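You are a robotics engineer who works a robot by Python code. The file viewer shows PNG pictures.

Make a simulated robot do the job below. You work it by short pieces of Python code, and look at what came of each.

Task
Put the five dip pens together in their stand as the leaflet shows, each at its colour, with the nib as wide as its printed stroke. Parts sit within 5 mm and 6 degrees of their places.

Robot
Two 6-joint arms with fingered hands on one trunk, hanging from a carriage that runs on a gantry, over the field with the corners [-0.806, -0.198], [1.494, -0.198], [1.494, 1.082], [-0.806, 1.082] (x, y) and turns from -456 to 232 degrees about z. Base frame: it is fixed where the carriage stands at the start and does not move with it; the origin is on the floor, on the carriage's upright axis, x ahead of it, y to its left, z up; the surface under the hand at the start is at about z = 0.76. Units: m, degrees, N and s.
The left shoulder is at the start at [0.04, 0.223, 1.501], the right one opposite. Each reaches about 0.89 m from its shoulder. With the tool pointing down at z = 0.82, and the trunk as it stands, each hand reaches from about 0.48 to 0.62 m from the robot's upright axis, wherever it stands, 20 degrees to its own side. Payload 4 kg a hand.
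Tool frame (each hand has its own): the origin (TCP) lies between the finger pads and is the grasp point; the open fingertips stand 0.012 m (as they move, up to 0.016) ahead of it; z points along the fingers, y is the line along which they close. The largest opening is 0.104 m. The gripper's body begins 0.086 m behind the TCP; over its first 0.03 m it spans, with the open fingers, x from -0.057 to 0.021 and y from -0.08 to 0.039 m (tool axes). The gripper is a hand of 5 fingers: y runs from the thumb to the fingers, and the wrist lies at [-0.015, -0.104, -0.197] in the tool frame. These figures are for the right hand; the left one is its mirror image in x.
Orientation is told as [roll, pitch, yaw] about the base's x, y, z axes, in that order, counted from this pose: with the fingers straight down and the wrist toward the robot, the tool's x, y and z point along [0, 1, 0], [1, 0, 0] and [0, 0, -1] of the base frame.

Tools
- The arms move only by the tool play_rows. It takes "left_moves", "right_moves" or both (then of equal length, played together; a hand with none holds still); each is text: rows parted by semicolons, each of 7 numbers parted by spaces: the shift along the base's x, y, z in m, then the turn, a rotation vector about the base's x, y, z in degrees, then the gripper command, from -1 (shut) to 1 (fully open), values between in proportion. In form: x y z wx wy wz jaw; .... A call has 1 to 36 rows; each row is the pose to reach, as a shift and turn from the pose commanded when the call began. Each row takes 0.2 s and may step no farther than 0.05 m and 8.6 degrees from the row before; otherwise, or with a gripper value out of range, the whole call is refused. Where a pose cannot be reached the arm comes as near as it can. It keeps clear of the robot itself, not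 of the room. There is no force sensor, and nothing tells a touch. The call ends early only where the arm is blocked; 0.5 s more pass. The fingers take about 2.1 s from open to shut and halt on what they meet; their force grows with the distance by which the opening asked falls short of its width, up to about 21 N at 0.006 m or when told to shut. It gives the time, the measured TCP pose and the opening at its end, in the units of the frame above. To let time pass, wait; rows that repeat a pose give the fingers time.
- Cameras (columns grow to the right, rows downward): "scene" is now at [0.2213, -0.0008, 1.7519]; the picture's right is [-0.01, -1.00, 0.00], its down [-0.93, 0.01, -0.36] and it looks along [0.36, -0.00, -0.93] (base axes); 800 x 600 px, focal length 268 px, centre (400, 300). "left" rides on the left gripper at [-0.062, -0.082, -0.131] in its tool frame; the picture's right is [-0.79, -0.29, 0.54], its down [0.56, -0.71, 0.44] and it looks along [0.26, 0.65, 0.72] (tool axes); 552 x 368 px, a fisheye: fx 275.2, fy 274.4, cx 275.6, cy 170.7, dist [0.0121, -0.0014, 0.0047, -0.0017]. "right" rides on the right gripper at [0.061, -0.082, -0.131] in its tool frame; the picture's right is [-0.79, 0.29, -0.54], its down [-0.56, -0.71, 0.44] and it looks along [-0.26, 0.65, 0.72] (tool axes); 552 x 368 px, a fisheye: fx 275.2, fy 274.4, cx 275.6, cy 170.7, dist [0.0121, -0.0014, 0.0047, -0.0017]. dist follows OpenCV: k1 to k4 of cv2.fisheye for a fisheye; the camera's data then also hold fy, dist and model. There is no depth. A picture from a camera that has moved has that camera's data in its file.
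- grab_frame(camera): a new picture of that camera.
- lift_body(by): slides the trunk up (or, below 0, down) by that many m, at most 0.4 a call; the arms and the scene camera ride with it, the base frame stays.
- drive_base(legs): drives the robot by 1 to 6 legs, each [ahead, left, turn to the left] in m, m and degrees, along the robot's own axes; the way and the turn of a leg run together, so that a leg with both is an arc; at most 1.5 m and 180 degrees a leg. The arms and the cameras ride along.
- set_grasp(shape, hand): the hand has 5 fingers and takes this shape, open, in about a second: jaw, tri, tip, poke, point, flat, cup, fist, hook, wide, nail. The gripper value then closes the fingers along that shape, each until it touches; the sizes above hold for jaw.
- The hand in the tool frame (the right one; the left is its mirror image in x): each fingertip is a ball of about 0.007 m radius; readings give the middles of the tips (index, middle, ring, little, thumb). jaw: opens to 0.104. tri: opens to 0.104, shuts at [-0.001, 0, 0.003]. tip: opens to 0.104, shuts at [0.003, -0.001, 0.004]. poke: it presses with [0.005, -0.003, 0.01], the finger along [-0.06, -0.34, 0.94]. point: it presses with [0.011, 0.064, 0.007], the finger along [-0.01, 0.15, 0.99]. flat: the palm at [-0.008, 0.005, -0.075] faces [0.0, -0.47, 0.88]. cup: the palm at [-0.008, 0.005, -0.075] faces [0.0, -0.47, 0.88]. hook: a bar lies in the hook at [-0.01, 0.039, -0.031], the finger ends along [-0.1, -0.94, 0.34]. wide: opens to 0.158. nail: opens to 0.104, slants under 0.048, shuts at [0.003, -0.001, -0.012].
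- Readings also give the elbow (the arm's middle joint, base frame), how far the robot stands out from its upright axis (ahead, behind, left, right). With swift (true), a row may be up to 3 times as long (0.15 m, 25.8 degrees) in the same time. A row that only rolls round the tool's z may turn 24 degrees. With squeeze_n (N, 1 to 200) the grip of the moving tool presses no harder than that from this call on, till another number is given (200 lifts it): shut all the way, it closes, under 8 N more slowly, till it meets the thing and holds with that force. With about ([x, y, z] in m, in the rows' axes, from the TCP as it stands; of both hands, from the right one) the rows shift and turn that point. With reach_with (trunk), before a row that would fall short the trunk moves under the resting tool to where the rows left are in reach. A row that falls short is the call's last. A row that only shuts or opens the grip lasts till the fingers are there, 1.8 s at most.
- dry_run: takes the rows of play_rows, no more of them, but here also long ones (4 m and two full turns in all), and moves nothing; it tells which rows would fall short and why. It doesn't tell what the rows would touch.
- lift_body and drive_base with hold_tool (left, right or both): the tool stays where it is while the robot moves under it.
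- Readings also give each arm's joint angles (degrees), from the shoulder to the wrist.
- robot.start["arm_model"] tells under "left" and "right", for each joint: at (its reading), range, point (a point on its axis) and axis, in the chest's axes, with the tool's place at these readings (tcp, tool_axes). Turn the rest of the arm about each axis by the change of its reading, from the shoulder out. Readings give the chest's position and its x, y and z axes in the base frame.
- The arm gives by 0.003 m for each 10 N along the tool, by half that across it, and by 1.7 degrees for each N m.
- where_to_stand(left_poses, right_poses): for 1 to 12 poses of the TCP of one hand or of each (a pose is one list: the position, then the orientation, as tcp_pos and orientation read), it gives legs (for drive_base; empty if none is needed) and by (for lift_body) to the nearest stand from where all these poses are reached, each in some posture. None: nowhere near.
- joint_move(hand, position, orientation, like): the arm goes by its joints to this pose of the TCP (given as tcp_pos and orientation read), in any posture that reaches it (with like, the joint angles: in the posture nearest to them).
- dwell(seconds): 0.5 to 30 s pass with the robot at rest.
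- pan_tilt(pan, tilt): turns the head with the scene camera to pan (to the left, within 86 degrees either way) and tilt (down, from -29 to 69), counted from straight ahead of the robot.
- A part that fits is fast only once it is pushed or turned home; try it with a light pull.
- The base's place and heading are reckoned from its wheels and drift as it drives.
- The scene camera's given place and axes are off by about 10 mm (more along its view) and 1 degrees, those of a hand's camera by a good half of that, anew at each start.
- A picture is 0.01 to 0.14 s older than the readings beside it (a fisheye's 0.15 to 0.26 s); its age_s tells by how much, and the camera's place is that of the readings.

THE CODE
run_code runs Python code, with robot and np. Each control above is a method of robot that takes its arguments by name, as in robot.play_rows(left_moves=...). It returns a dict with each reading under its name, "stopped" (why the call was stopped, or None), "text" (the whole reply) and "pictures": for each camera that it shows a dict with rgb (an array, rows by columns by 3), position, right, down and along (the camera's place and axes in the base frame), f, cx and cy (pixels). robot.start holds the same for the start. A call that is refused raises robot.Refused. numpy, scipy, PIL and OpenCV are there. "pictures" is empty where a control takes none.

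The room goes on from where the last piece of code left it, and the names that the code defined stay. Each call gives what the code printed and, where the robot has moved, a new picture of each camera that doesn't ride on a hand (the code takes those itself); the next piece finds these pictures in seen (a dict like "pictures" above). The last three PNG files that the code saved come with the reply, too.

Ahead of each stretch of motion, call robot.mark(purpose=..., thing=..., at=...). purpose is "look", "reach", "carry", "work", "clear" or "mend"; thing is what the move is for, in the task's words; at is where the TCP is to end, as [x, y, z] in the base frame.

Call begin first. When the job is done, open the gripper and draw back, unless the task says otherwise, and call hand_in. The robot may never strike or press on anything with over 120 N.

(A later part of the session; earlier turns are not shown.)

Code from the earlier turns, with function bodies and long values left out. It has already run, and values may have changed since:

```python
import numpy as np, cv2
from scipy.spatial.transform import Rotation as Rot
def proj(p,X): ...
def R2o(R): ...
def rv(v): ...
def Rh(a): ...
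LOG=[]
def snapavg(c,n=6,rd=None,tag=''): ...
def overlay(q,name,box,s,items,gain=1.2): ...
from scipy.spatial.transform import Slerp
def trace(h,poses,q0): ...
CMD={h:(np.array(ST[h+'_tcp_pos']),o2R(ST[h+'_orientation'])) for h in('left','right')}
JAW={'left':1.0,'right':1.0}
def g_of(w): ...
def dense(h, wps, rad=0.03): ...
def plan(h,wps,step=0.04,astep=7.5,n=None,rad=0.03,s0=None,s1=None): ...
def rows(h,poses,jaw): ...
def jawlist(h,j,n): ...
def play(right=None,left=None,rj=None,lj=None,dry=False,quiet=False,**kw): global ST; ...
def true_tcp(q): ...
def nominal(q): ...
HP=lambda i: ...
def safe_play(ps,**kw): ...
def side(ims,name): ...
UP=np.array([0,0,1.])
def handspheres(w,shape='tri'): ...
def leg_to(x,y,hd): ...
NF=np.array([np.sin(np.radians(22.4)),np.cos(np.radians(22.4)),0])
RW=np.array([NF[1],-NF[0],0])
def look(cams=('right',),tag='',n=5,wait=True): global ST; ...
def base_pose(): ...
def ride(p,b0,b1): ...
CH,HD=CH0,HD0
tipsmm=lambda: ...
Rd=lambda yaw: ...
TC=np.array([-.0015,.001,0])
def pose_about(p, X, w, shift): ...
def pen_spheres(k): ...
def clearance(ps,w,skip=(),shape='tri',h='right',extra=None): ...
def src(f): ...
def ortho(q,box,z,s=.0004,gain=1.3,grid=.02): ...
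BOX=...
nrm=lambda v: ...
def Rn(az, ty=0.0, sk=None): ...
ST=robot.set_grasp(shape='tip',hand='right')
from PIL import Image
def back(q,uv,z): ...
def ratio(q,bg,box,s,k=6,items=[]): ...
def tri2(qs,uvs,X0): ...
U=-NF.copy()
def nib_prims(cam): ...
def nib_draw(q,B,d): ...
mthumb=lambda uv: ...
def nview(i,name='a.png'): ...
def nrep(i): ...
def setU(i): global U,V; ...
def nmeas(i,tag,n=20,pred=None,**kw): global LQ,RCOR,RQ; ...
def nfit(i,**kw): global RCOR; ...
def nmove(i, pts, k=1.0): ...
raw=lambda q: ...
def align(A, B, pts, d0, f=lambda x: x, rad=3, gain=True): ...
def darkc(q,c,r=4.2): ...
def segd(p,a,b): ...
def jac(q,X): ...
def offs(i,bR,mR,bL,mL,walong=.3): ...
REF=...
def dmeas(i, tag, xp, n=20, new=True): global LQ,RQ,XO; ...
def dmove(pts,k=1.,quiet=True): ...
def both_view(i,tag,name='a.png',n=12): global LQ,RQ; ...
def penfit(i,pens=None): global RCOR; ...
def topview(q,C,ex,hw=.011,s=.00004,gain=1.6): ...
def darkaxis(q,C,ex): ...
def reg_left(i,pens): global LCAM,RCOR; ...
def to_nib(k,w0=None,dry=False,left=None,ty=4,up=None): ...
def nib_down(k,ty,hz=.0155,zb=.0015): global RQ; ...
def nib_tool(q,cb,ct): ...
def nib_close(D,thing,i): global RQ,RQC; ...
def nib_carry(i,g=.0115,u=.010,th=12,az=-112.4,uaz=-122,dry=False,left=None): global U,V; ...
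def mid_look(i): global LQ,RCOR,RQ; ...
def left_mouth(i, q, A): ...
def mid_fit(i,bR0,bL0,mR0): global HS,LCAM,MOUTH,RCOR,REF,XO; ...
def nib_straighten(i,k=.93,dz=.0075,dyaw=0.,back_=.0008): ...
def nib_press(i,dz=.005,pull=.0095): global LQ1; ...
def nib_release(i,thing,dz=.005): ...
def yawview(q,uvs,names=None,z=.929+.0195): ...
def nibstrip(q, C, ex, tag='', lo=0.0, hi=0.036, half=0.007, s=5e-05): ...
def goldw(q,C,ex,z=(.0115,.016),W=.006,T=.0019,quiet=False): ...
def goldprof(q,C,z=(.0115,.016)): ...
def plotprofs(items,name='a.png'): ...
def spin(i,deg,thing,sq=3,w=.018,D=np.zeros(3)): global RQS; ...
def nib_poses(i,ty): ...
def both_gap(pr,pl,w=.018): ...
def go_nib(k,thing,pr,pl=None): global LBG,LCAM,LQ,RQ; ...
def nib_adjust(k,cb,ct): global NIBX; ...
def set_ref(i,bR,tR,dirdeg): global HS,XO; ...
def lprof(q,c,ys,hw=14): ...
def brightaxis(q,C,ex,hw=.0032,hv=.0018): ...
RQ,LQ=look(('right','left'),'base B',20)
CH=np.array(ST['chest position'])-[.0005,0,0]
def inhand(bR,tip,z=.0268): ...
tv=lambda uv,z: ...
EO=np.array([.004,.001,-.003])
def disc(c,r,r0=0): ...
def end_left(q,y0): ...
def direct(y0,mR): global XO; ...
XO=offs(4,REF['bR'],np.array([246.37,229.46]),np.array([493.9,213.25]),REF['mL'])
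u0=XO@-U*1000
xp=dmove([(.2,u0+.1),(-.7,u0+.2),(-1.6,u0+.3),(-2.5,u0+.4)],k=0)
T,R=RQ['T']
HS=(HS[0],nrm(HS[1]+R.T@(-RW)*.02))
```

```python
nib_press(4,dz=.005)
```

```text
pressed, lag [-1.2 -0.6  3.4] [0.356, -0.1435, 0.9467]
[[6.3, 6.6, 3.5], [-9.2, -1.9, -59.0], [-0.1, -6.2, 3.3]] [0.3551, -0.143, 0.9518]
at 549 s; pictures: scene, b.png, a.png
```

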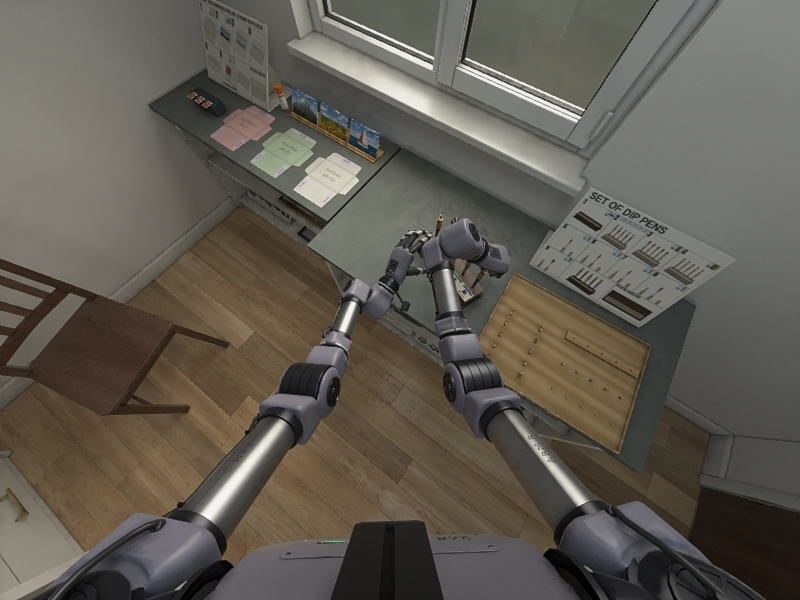

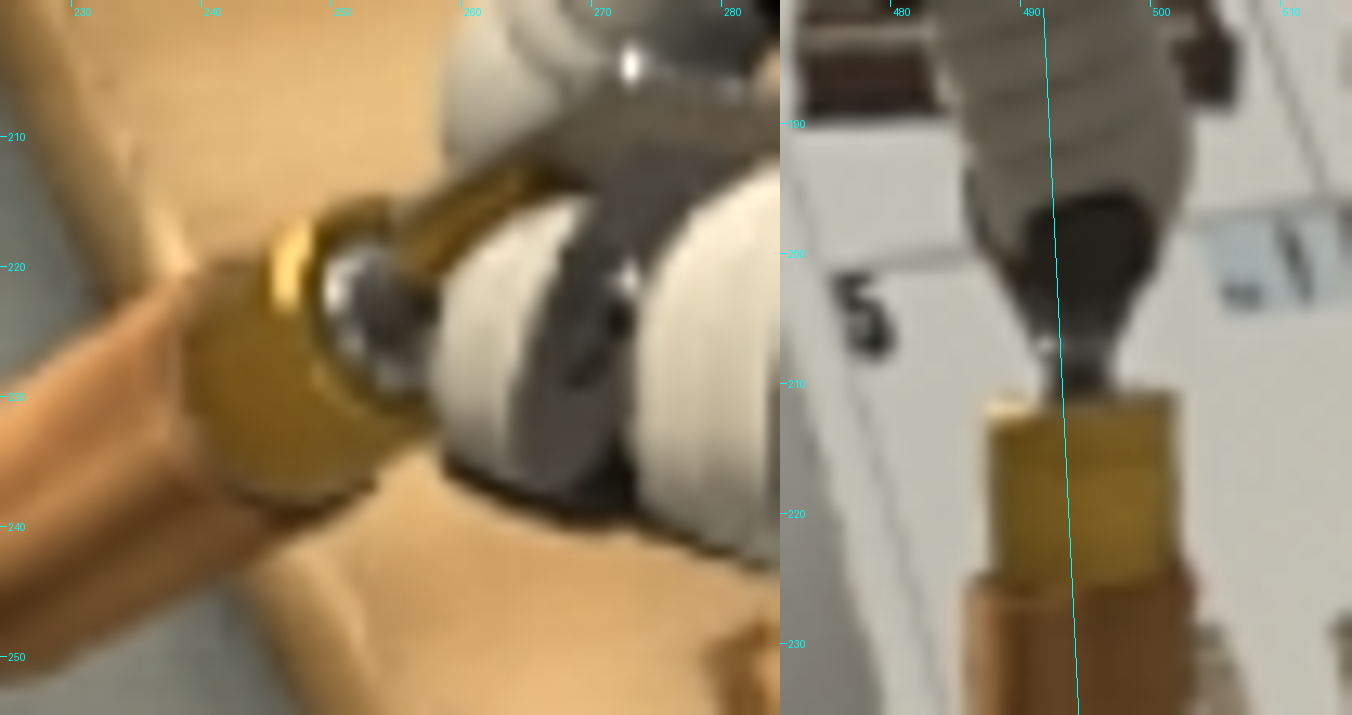

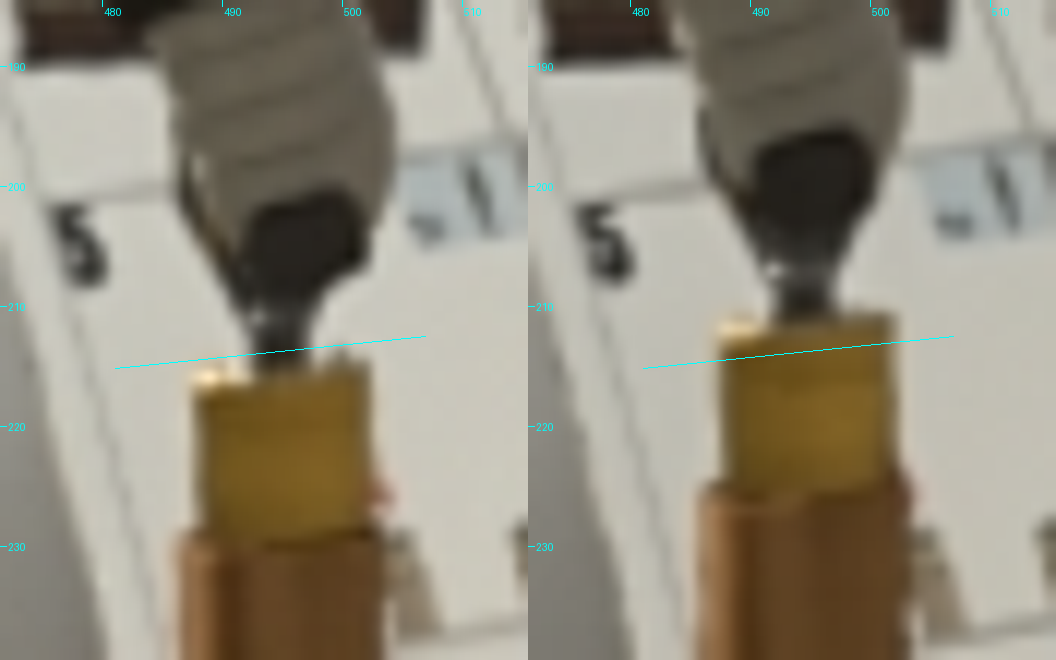

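```python
nib_release(4,"15 mm nib",dz=.0038);RQN22=RQ
cs=[proj(RQ,HP(k)+[0,0,.142])[0].astype(int) for k in(3,2)];print(cs)
side([overlay(RQ,None,(245,195,298,238),12,[],1.5)]+[overlay(RQ,None,(c[0]-20,c[1]-17,c[0]+20,c[1]+23),12,[],1.5) for c in cs],'a.png')
side([topview(RQ,HP(k)+[0,0,.153]-NF*0,RW,hw=.013,s=.00005)[0] for k in(4,3,2)],'c.png')
```

```text
[[6.6, 15.6, 4.3], [-9.7, -3.9, -48.2], [0.2, -16.8, 3.3]]
[[185.3099 194.5127]]
[array([185, 194]), array([ 84, 171])]
at 551 s; pictures: scene, b.png, a.png, c.png
```

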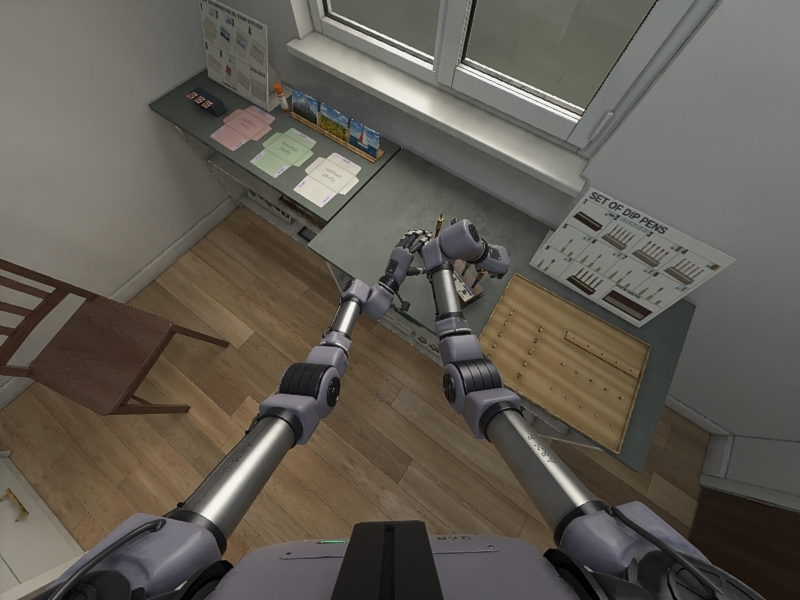

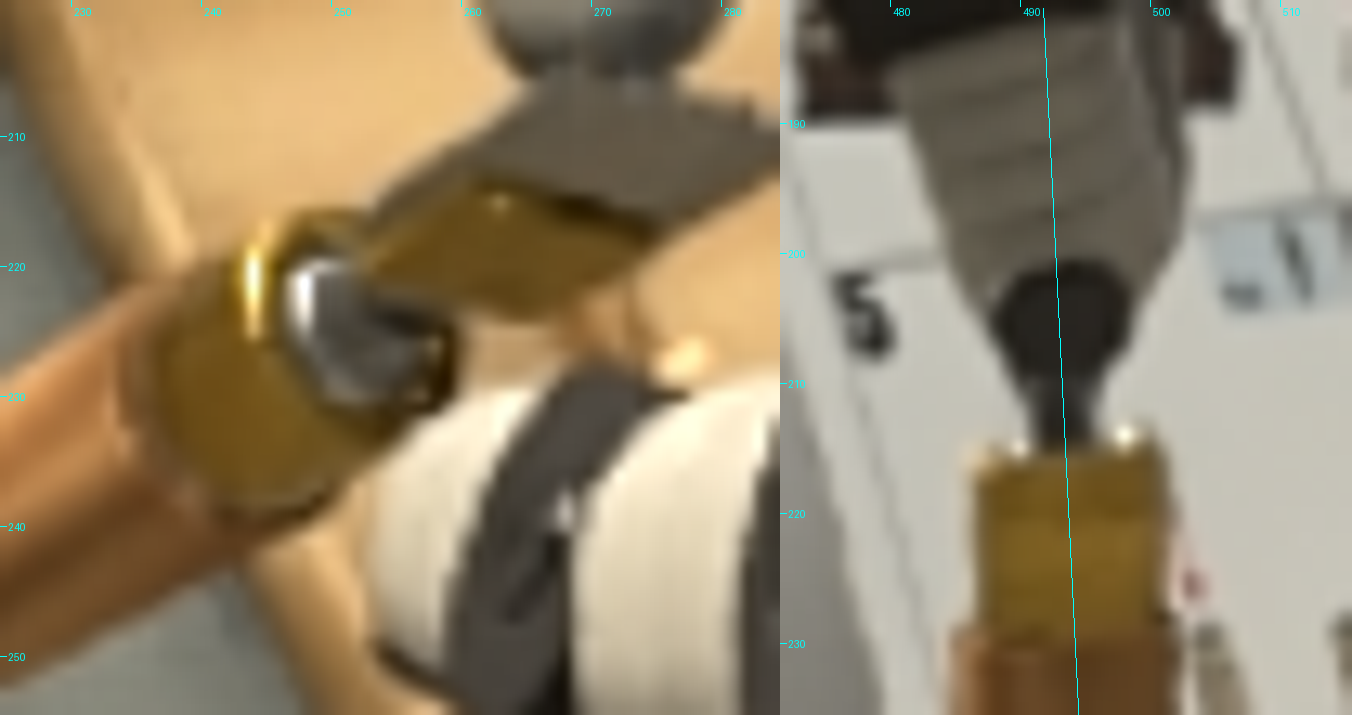

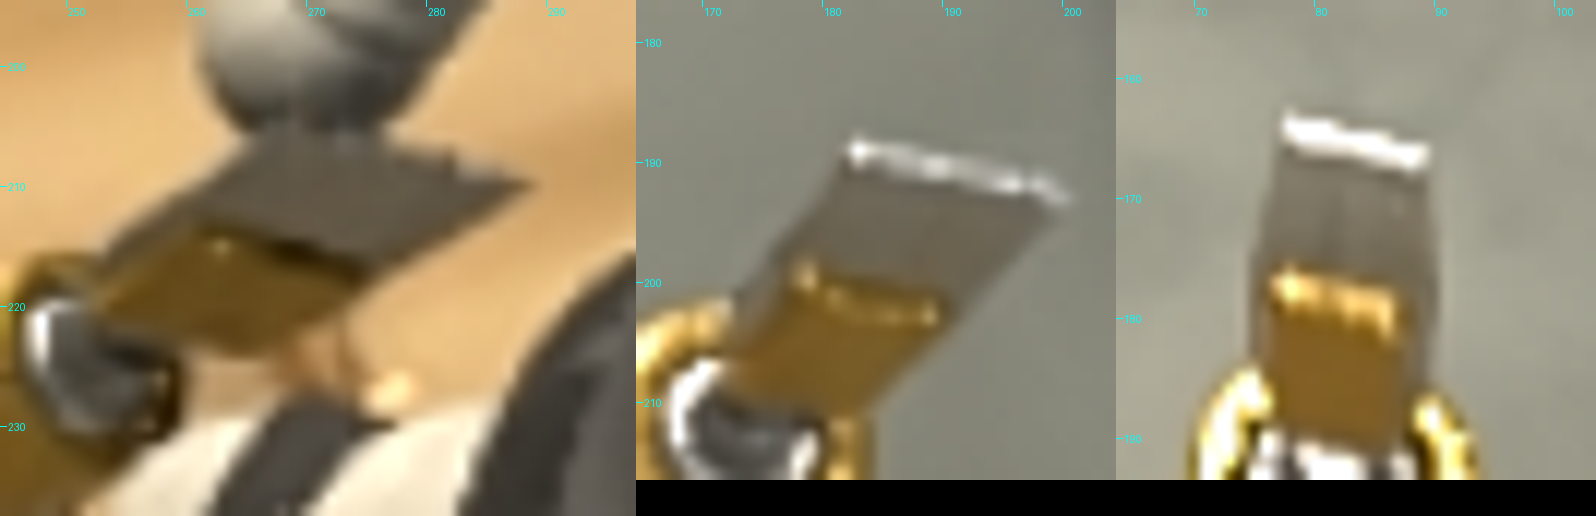

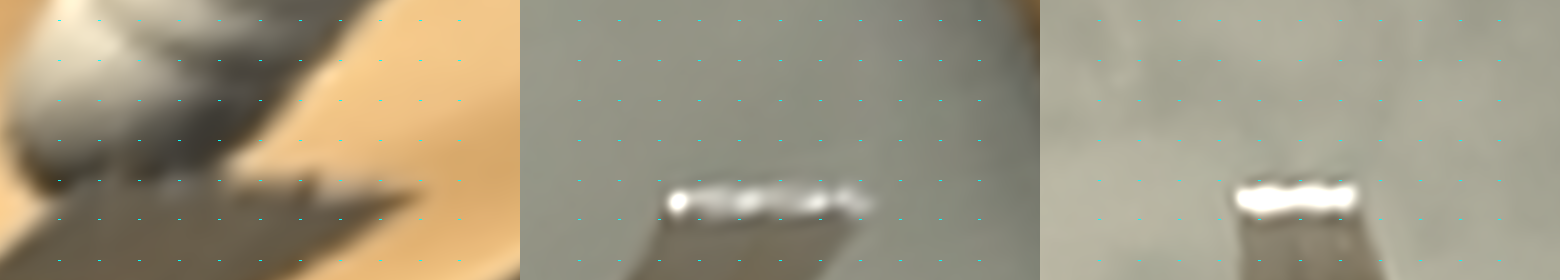

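```python
print(TC,[(c.round(3),h.round(4)) for c,h in BOX[:8]]);print([(k,q['cam'],q.get('tag')) for k,q in enumerate(LOG[:30])])
SQ_,=look(('scene',),'tray now');SQ0=robot.start['pictures']['scene']
firsts=[q for q in LOG[:40] if q['cam']=='scene'];print([(q.get('tag'),np.round(q['position'],3)) for q in firsts],SQ_['position'])
box=(-.30,.36,-.40,.10)
side([ortho(firsts[1],box,.775,s=.0009,grid=.05),ortho(SQ_,box,.775,s=.0009,grid=.05)],'a.png')
```

```text
[-0.0015  0.001   0.    ] [(array([-0.108, -0.207,  0.77 ]), array([0.1205, 0.015 , 0.0045])), (array([ 0.089, -0.168,  0.772]), array([0.004, 0.01 , 0.006])), (array([ 0.087, -0.123,  0.772]), array([0.004, 0.01 , 0.006])), (array([ 0.085, -0.078,  0.772]), array([0.004, 0.01 , 0.006])), (array([ 0.083, -0.033,  0.772]), array([0.004, 0.01 , 0.006])), (array([0.081, 0.012, 0.772]), array([0.004, 0.01 , 0.006])), (array([-0.018, -0.103,  0.77 ]), array([0.0037, 0.0037, 0.004 ])), (array([-0.066, -0.105,  0.77 ]), array([0.0037, 0.0037, 0.004 ]))]
[(0, 'scene', 'stand0'), (1, 'right', 'stand0'), (2, 'left', 'stand0'), (3, 'scene', 'stand0'), (4, 'right', 'stand0'), (5, 'right', 'stand0'), (6, 'right', 'tri open high'), (7, 'right', 'low'), (8, 'scene', 'low'), (9, 'left', 'low'), (10, 'right', 'hover black'), (11, 'left', 'hover black'), (12, 'scene', 'hover black'), (13, 'right', 'at black'), (14, 'scene', 'at black'), (15, 'right', 'at black'), (16, 'left', 'at black'), (17, 'right', 'at black'), (18, 'scene', 'at black'), (19, 'right', 'above black'), (20, 'scene', 'after slide'), (21, 'right', 'after slide'), (22, 'left', 'after slide'), (23, 'right', 'above yellow'), (24, 'left', 'above yellow'), (25, 'scene', 'above yellow'), (26, 'left', 'above yellow'), (27, 'right', 'at yellow'), (28, 'left', 'at yellow'),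 (29, 'right', 'closed yellow')]
[('stand0', array([0.432, 0.229, 1.752])), ('stand0', array([0.432, 0.229, 1.752])), ('low', array([0.429, 0.228, 1.597])), ('hover black', array([0.429, 0.228, 1.597])), ('at black', array([0.429, 0.228, 1.597])), ('at black', array([0.431, 0.228, 1.593])), ('after slide', array([0.429, 0.228, 1.597])), ('above yellow', array([0.432, 0.23 , 1.592]))] [0.3657 0.3101 1.64  ]
at 551 s; pictures: a.png
```

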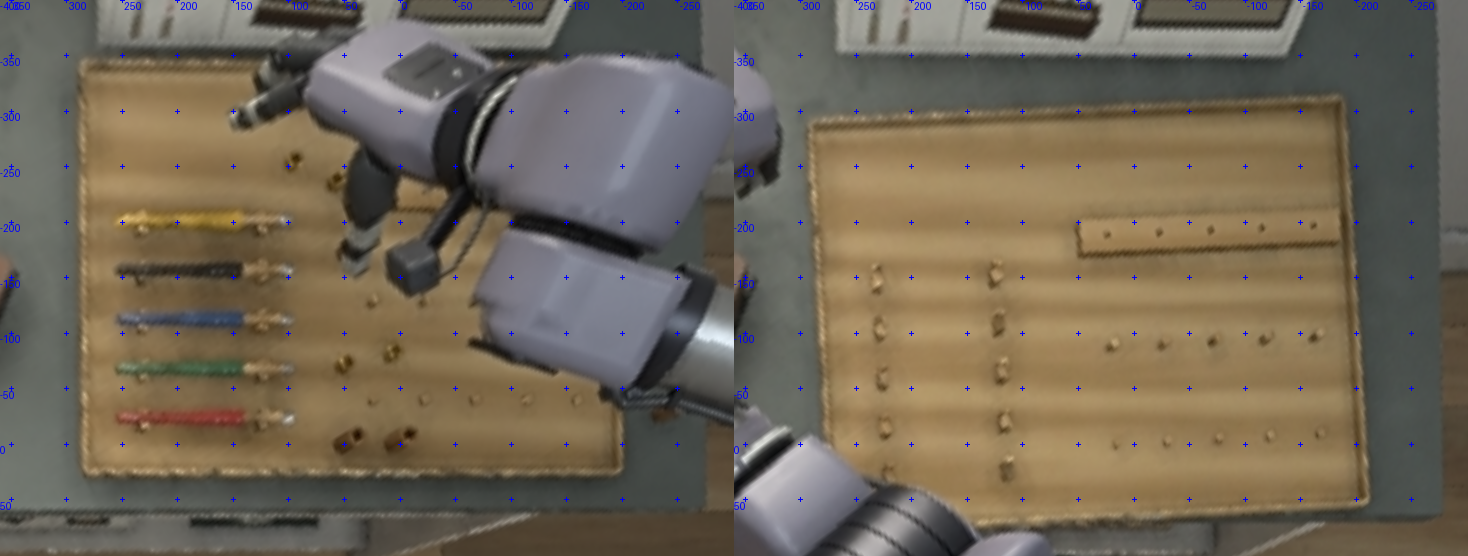

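```python
THT=np.array([.0003,-.0285,.0026])
def push_pose(X,yaw,pitch):
    R=Rd(yaw);ax=np.cross(R[:,1]*[1,1,0],UP);R=rv(nrm(ax)*pitch)@R;return X-R@THT,R
b=np.r_[CH,HD]
for yaw in(-130,-115,-100,-85):
    for pitch in(8,15,25):
        ps=[push_pose(np.array(X),yaw,pitch) for X in((.05,.08,.83),(.045,.072,.7725),(.054,.025,.7725))]
        T=trace('right',plan('right',[(CMD['right'][0]+[0,0,.045],CMD['right'][1])]+ps[:1],step=.04)+ps[1:],ST['right_joint angles']);print(yaw,pitch,T[:,7].min().round(),T[:,8].min().round(1),T[-3:,7].round(),T[-2,:6].round(),(ps[1][1]@np.array([.008,.026,.004])+ps[1][0]).round(3))
```

```text
-130 8 -0.0 8.5 [25. 26. 30.] [-30.   6.  94. -44. -63. 101.] [0.016 0.026 0.779]
-130 15 -1.0 8.2 [20. 22. 26.] [-30.   4.  90. -56. -63. 107.] [0.017 0.026 0.785]
-130 25 -2.0 8.3 [16. 19. 23.] [-29.   2.  84. -71. -64. 117.] [0.019 0.029 0.794]
-115 8 -0.0 7.0 [28. 30. 34.] [-34.   9.  95. -45. -51.  94.] [0.029 0.02  0.779]
-115 15 -1.0 6.6 [26. 27. 31.] [-34.   7.  92. -58. -50. 103.] [0.03  0.021 0.785]
-115 25 -2.0 6.8 [23. 25. 28.] [-34.   6.  86. -76. -51. 118.] [0.031 0.023 0.794]
-100 8 -1.0 5.4 [25. 29. 36.] [-37.  13.  95. -44. -39.  87.] [0.043 0.017 0.779]
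-100 15 -1.0 4.8 [23. 28. 35.] [-38.  12.  91. -61. -37. 102.] [0.043 0.018 0.785]
-100 25 -2.0 5.2 [22. 28. 34.] [-38.  12.  86. -84. -39. 124.] [0.044 0.021 0.794]
-85 8 -1.0 3.7 [21. 27. 34.] [-39.  17.  95. -41. -28.  79.] [0.057 0.019 0.779]
-85 15 -1.0 3.0 [20. 25. 32.] [-41.  18.  90. -67. -24. 106.] [0.057 0.02  0.785]
-85 25 -3.0 3.8 [18. 25. 31.] [-41.  20.  85. -97. -29. 136.] [0.057 0.023 0.794]
at 551 s; pictures: none, as the robot has not moved
```

```python
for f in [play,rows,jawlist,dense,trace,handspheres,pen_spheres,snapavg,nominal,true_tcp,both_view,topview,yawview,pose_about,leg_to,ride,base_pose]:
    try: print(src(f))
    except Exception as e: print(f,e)
q=robot.grab_frame(camera='scene')['pictures']['scene']
Image.fromarray(q['rgb']).resize((1600,1200),Image.LANCZOS).save('a.png')
q2=robot.grab_frame(camera='right')['pictures']['right'];q3=robot.grab_frame(camera='left')['pictures']['left']
Image.fromarray(np.hstack([q2['rgb'],q3['rgb']])).resize((1656,552),Image.LANCZOS).save('b.png')
print(ST['text'])
```

```text
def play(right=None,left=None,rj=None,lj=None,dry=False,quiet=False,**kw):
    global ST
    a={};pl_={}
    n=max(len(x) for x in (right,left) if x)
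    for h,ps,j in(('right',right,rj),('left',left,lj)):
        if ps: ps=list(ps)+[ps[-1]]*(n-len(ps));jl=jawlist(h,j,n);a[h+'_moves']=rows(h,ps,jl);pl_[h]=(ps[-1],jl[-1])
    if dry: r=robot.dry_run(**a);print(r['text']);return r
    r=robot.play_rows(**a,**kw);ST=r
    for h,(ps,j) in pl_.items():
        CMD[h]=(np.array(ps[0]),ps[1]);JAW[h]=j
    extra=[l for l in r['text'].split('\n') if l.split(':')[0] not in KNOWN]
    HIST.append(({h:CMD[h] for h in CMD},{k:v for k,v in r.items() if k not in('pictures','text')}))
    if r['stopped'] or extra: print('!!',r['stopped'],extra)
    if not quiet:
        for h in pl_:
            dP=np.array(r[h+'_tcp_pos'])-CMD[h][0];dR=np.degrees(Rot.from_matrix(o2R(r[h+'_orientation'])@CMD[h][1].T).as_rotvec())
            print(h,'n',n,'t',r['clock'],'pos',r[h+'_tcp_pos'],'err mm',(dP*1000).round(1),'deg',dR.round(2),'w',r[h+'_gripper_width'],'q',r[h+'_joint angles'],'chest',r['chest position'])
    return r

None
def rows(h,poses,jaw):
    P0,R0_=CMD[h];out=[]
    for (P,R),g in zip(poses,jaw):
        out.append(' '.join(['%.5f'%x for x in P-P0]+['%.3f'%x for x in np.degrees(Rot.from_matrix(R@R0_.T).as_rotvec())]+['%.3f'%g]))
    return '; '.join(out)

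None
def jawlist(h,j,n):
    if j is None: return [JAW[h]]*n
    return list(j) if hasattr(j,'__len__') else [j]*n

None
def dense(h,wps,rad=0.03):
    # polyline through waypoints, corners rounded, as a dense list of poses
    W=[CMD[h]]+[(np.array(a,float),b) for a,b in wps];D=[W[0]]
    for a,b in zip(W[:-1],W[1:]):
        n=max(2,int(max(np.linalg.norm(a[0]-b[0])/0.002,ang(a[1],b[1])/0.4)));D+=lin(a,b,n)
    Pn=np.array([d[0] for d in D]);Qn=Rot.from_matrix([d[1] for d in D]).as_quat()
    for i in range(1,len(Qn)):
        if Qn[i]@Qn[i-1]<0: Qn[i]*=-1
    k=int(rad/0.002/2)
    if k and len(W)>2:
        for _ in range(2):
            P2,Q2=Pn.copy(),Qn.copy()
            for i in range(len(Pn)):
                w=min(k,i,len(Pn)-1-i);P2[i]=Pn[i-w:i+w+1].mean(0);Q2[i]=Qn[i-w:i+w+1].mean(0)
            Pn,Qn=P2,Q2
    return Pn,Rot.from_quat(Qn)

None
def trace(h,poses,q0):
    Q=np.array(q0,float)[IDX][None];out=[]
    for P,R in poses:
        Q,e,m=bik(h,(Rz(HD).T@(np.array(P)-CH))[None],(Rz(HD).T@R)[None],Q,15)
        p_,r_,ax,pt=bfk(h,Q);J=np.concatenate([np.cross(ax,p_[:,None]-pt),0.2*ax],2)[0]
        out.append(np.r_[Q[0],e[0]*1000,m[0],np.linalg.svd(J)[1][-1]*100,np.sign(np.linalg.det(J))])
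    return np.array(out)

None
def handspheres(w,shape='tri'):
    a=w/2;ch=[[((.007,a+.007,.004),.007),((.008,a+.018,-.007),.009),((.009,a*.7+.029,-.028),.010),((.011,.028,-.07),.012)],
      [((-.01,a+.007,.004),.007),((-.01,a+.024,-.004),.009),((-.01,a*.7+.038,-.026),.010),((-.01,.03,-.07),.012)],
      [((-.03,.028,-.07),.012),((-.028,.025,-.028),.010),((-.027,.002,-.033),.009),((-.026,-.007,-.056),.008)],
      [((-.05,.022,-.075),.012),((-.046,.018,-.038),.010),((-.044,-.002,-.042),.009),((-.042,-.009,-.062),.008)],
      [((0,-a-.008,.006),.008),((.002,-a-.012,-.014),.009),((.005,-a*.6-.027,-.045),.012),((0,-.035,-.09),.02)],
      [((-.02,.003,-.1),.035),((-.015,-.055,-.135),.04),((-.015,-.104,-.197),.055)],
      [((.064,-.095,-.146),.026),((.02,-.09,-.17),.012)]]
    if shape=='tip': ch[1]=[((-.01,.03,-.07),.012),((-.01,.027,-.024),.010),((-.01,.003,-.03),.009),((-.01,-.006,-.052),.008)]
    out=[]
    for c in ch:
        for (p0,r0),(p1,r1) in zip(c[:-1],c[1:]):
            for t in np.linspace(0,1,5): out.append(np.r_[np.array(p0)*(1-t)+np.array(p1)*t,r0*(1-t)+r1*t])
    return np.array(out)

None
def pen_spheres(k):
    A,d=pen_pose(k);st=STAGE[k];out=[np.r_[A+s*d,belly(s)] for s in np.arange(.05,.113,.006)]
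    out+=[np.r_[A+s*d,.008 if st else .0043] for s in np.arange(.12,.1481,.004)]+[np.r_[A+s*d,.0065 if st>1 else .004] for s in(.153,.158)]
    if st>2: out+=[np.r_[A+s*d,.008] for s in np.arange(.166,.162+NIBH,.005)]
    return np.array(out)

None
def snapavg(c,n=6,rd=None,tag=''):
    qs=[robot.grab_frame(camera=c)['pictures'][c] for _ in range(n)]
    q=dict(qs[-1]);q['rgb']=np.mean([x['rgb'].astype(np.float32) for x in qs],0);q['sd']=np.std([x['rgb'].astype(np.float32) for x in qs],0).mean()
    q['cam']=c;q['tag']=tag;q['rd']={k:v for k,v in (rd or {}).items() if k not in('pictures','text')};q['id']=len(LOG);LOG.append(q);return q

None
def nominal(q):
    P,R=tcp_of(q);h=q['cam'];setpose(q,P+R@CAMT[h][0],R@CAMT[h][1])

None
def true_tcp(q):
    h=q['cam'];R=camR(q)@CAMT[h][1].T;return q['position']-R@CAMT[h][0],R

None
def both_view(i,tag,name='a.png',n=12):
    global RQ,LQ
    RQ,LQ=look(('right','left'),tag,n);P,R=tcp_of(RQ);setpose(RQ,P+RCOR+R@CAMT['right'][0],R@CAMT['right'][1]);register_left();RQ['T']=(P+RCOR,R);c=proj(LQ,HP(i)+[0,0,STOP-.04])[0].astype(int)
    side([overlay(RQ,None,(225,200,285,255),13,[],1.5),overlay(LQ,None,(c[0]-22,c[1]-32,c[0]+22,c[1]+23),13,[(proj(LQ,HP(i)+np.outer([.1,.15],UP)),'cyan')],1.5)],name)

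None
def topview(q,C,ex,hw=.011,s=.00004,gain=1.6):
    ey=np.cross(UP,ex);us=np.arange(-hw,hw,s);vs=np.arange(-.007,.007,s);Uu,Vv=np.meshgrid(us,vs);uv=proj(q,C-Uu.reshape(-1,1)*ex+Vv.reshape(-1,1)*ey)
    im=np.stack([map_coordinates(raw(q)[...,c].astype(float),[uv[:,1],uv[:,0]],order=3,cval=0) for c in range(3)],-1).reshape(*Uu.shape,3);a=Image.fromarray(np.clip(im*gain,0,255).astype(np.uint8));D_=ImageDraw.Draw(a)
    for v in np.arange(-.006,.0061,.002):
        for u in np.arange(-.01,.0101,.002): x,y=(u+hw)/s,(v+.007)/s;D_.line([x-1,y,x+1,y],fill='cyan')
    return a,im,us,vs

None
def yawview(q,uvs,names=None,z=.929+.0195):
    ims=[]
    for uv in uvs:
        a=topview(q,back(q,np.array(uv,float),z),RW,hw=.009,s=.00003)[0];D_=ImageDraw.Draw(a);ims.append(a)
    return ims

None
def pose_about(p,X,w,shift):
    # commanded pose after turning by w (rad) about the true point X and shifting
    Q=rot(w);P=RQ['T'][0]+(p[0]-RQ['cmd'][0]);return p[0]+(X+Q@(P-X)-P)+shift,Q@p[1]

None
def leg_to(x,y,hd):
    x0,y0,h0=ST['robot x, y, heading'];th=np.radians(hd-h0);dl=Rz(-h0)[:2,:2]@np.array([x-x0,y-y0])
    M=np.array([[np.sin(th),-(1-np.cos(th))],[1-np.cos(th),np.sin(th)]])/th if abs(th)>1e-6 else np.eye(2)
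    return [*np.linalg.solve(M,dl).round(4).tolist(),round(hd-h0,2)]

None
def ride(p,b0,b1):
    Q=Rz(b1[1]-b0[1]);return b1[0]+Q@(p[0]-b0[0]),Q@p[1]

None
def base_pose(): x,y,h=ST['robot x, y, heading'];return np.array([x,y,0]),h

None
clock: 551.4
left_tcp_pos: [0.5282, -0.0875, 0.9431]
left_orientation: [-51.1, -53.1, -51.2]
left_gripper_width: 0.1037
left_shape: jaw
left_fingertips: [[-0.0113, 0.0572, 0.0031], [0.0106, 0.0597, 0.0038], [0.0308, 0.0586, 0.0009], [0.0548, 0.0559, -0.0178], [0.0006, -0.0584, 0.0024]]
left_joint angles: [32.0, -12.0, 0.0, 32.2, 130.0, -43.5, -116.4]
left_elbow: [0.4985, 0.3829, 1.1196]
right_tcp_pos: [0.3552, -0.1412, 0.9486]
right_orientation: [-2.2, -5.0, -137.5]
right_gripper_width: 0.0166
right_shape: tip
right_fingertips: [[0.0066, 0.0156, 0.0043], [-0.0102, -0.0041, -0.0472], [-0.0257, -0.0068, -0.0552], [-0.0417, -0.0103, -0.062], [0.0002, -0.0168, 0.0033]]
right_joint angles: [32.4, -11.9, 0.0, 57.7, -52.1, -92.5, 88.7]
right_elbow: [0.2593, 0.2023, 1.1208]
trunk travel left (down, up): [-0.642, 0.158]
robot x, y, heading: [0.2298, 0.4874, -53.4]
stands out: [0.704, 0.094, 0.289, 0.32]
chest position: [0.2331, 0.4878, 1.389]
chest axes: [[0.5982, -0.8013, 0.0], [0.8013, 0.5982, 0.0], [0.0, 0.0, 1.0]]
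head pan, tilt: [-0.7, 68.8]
at 551 s; pictures: a.png, b.png
```

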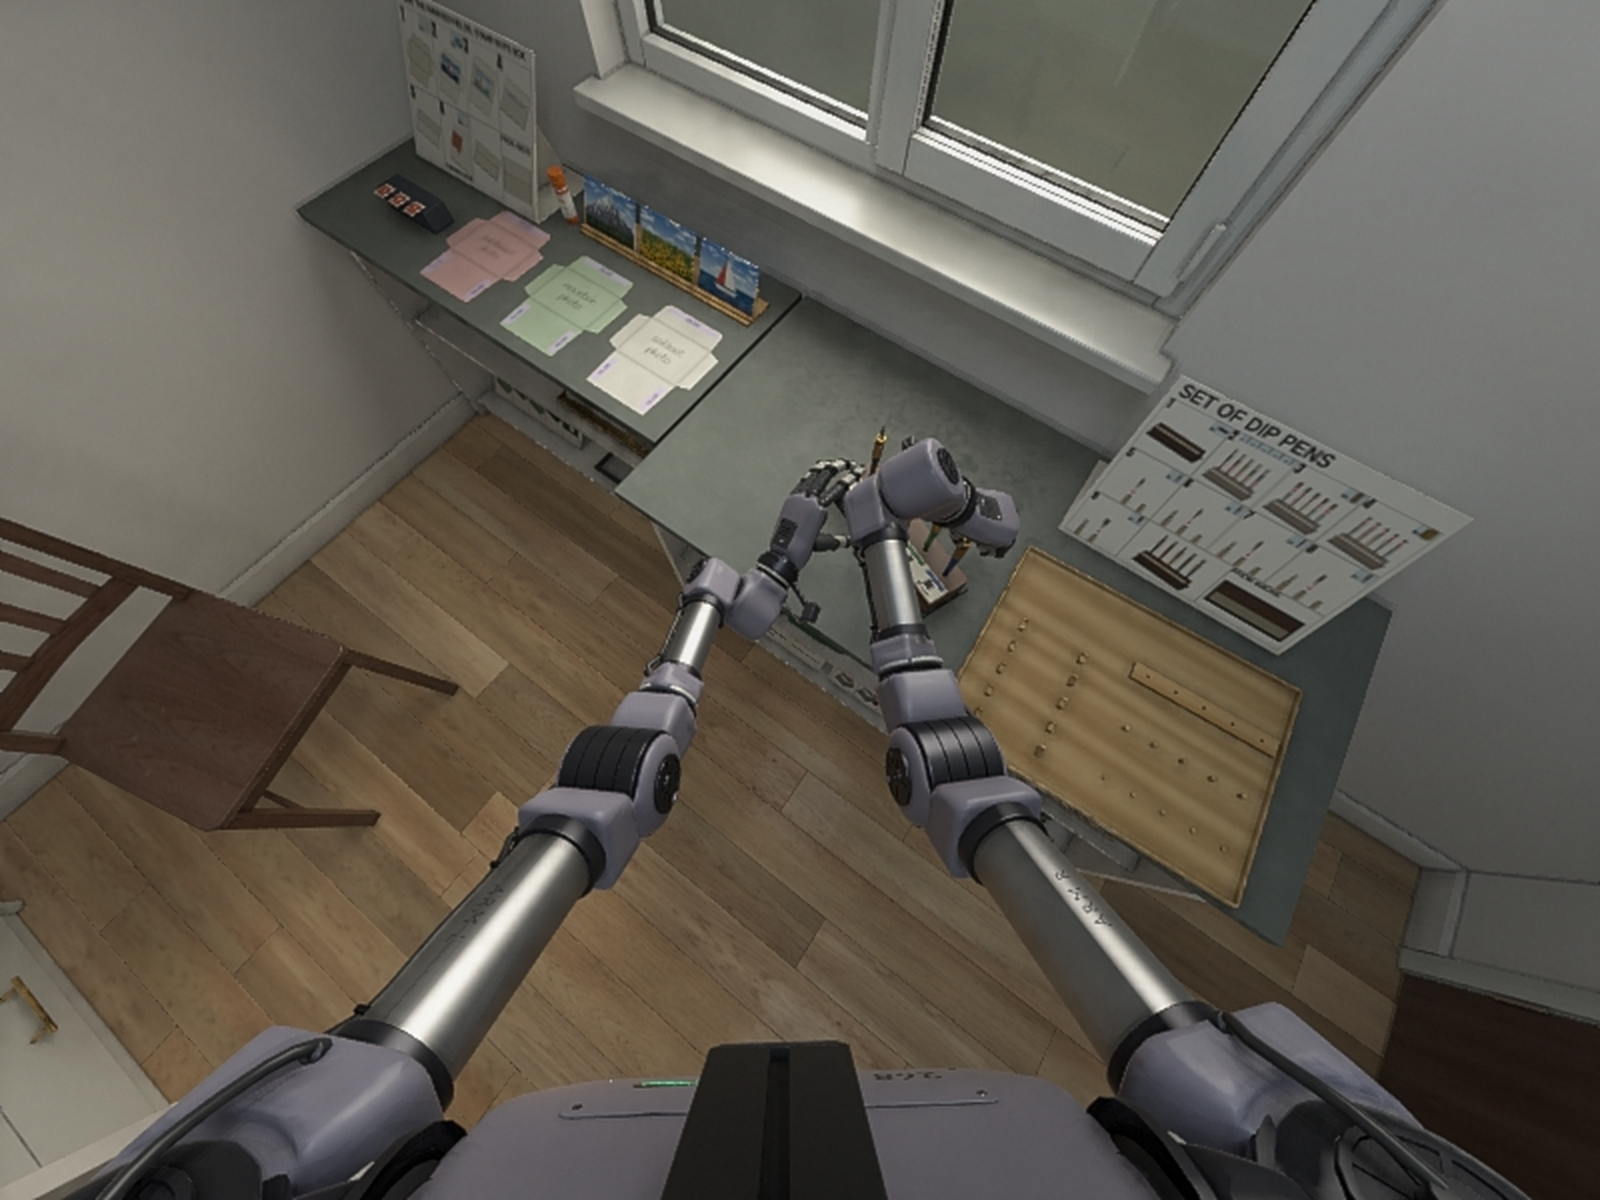

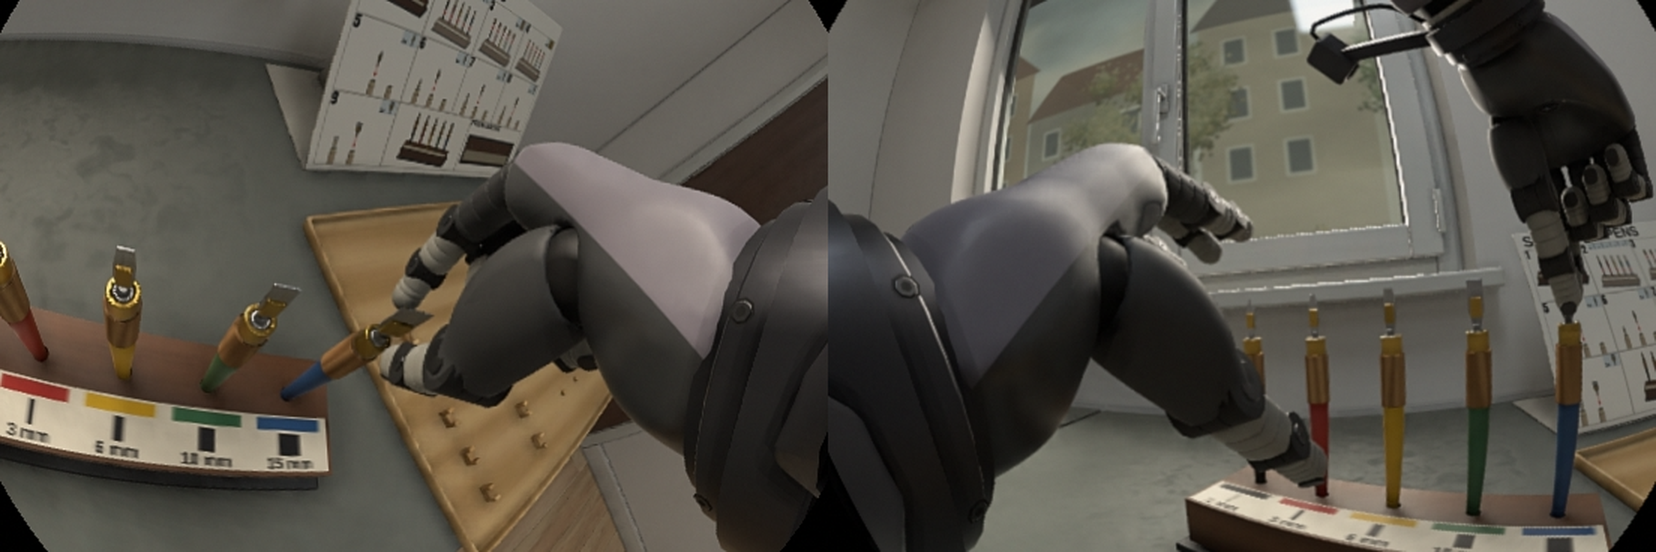

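```python
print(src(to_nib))
p0=CMD['right']
Rmid=Rn(-137.5+25.5+6,0)
hov=push_pose(np.array([.05,.085,.835]),-115,15)
print(hov[0],R2o(hov[1]) if 'R2o' in globals() else '')
wps=[(p0[0]+[0,-.001,.022],p0[1]),(p0[0]+[-.012,-.003,.044],p0[1]),(p0[0]+[-.06,.01,.046],Slerp([0,1],Rot.from_matrix([p0[1],hov[1]]))(.2).as_matrix()),(np.array([.12,.05,.93]),hov[1]),(hov[0]-EO,hov[1])]
ps=plan('right',wps,step=.035,rad=.015,s0=.3)
T=trace('right',ps,ST['right_joint angles'])
for p,t,c in zip(ps,T,clearance(ps,.018,shape='tip')): print(p[0].round(4),t.round(1),c)
play(ps,dry=True);
```

```text
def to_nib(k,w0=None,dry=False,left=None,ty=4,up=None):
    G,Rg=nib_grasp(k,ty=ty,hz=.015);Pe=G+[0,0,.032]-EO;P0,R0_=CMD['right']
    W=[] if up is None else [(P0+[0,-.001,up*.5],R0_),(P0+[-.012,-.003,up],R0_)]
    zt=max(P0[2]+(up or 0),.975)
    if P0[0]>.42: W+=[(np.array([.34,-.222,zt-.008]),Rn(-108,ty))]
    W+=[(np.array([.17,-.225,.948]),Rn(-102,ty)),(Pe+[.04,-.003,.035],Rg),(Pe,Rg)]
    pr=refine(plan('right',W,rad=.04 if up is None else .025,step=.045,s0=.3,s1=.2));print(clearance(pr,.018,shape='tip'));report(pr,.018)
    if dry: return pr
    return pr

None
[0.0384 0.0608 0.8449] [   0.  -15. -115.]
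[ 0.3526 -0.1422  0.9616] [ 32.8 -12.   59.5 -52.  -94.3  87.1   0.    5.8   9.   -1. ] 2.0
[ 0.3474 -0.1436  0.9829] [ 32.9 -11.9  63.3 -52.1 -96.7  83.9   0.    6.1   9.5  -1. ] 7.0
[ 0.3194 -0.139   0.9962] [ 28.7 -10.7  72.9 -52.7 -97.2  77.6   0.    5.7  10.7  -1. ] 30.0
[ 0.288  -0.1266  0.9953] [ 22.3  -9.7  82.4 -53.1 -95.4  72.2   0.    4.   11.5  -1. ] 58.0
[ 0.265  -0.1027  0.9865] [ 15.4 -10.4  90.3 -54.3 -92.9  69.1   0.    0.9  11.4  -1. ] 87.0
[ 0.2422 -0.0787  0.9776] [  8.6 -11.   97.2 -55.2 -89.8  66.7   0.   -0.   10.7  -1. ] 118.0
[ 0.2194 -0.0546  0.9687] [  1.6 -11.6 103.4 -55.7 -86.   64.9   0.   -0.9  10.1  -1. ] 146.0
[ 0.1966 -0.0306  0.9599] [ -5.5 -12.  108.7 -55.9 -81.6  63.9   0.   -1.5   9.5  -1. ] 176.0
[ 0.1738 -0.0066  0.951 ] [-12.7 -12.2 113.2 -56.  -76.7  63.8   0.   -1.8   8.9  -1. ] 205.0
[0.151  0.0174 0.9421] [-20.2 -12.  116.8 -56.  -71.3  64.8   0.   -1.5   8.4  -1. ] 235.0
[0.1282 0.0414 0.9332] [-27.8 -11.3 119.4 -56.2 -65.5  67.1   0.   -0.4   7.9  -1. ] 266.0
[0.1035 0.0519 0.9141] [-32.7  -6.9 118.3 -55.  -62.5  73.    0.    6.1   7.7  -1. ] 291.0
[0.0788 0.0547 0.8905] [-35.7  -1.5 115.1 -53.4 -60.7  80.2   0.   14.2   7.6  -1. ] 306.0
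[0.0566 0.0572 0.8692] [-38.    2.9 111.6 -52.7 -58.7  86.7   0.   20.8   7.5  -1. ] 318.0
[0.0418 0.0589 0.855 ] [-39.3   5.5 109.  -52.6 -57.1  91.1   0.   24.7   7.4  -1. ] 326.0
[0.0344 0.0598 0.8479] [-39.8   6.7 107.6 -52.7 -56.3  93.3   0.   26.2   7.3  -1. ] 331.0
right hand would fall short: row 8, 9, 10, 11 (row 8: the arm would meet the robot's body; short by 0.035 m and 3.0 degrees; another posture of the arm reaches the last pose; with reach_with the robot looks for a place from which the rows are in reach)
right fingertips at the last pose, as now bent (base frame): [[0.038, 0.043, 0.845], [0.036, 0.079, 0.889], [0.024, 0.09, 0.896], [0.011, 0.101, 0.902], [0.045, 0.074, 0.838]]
at 551 s; pictures: scene
```

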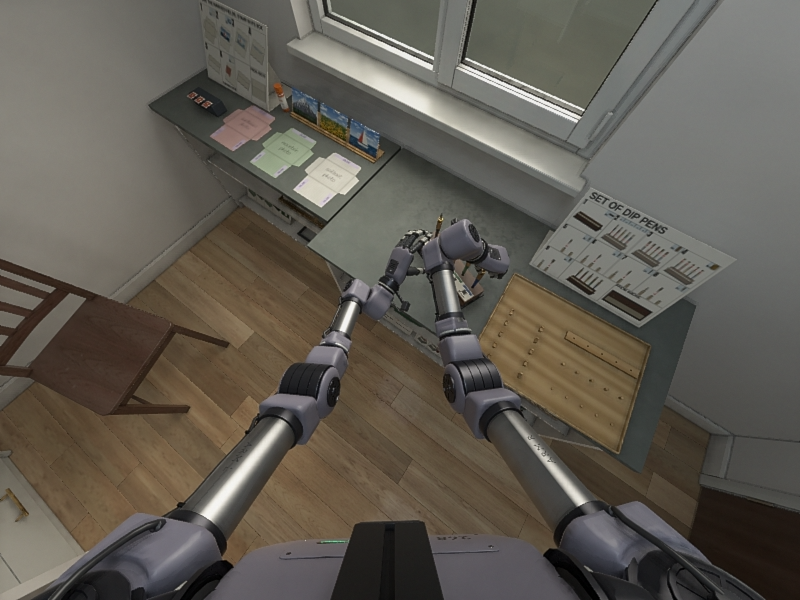

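```python
sl=Slerp([0,1],Rot.from_matrix([p0[1],hov[1]]));S_=lambda a:sl(a).as_matrix()
hov=push_pose(np.array([.05,.078,.825]),-115,15)
wps=[(p0[0]+[0,-.001,.022],p0[1]),(p0[0]+[-.012,-.003,.044],p0[1]),(p0[0]+[-.06,.005,.044],S_(.2)),(np.array([.15,-.07,.905]),S_(.75)),(hov[0]-EO,hov[1])]
ps=plan('right',wps,step=.04,rad=.015,s0=.25)
T=trace('right',ps,ST['right_joint angles'])
for p,t,c in zip(ps,T,clearance(ps,.018,shape='tip')): print(p[0].round(4),t.round(1),c)
rj=[JAW['right']]*4+[g_of(.04)]*(len(ps)-4)
play(ps,rj=rj,dry=True);
```

```text
[ 0.3526 -0.1421  0.9611] [ 32.8 -12.   59.4 -52.  -94.2  87.1   0.    5.8   9.   -1. ] 2.0
[ 0.347  -0.1436  0.9836] [ 32.9 -11.8  63.5 -52.1 -96.7  83.8   0.    6.1   9.5  -1. ] 8.0
[ 0.3151 -0.1404  0.9953] [ 28.2 -10.3  73.5 -52.4 -96.8  77.    0.    6.1  10.7  -1. ] 31.0
[ 0.2792 -0.1304  0.9868] [ 21.2  -8.5  82.6 -51.9 -94.   72.3   0.    5.3  11.4  -1. ] 61.0
[ 0.2483 -0.116   0.9673] [ 14.1  -7.   88.8 -51.  -90.2  70.6   0.    6.   11.1  -1. ] 89.0
[ 0.2175 -0.1016  0.9477] [  7.1  -5.   93.9 -49.5 -86.   69.9   0.    9.   10.6  -1. ] 118.0
[ 0.1866 -0.0871  0.9282] [  0.1  -2.6  97.9 -47.7 -81.4  70.4   0.   12.6  10.1  -1. ] 130.0
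[ 0.1558 -0.0726  0.9087] [ -6.8   0.3 100.7 -45.9 -76.3  72.1   0.   17.    9.6  -1. ] 150.0
[ 0.1295 -0.0482  0.8931] [-13.7   1.8 103.5 -45.8 -72.4  74.6   0.   19.2   9.2  -1. ] 182.0
[ 0.1045 -0.0216  0.8786] [-20.6   3.  105.5 -46.4 -68.3  78.1   0.   21.    8.8  -1. ] 217.0
[0.0794 0.0049 0.864 ] [-27.3   4.4 106.4 -47.7 -63.9  82.8   0.   23.1   8.3  -1. ] 255.0
[0.0569 0.0289 0.851 ] [-33.    5.8 106.2 -49.7 -59.7  88.    0.   25.2   7.8  -1. ] 290.0
[0.0419 0.0448 0.8422] [-36.7   6.8 105.5 -51.6 -56.9  92.1   0.   26.7   7.4  -1. ] 313.0
[0.0344 0.0528 0.8379] [-38.4   7.3 105.1 -52.6 -55.6  94.4   0.   27.5   7.2  -1. ] 325.0
every row is in reach
right fingertips at the last pose, as now bent (base frame): [[0.038, 0.036, 0.835], [0.036, 0.072, 0.879], [0.024, 0.083, 0.886], [0.011, 0.094, 0.892], [0.045, 0.067, 0.828]]
at 551 s; pictures: scene
```

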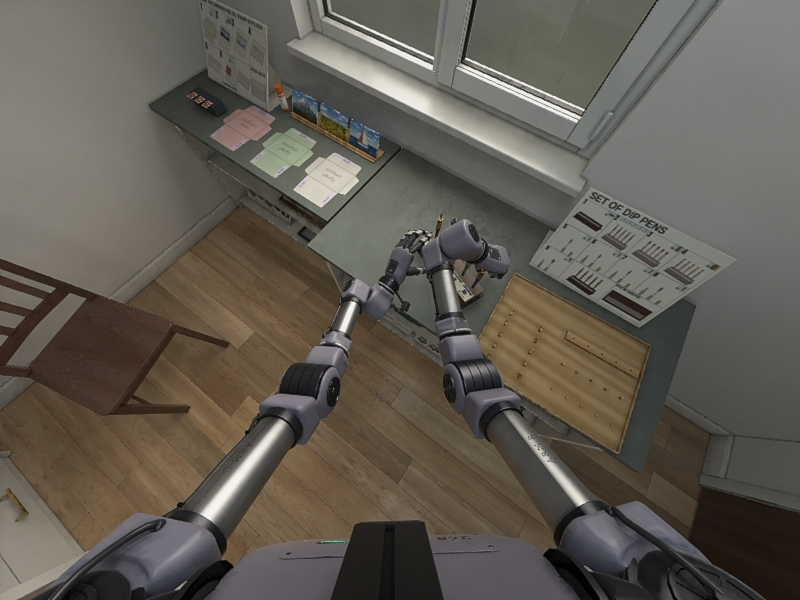

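```python
robot.mark(purpose="mend",thing="parts tray",at=[float(x) for x in hov[0]])
safe_play(ps,rj=rj);print(tipsmm())
RQ,LQ=look(('right','left'),'tray hover',8);nominal(RQ)
a=ortho(RQ,(-.04,.16,-.03,.12),.776,s=.00025)
side([overlay(RQ,None,(0,0,552,368),2,[],1.2),a],'a.png')
Image.fromarray(np.clip(LQ['rgb']*1.3,0,255).astype(np.uint8)).resize((1104,736),Image.LANCZOS).save('b.png')
```

```text
right n 14 t 554.6 pos [0.0404, 0.0536, 0.8353] err mm [ 6.   0.8 -2.6] deg [-0.43 -0.22  0.2 ] w 0.0384 q [-38.3, 6.9, 0.0, 104.3, -53.9, -54.8, 95.4] chest [0.233, 0.4878, 1.389]
[[8.6, 26.2, 4.3], [-10.2, -4.1, -47.2], [-0.3, -28.0, 2.9]]
at 555 s; pictures: scene, a.png, b.png
```

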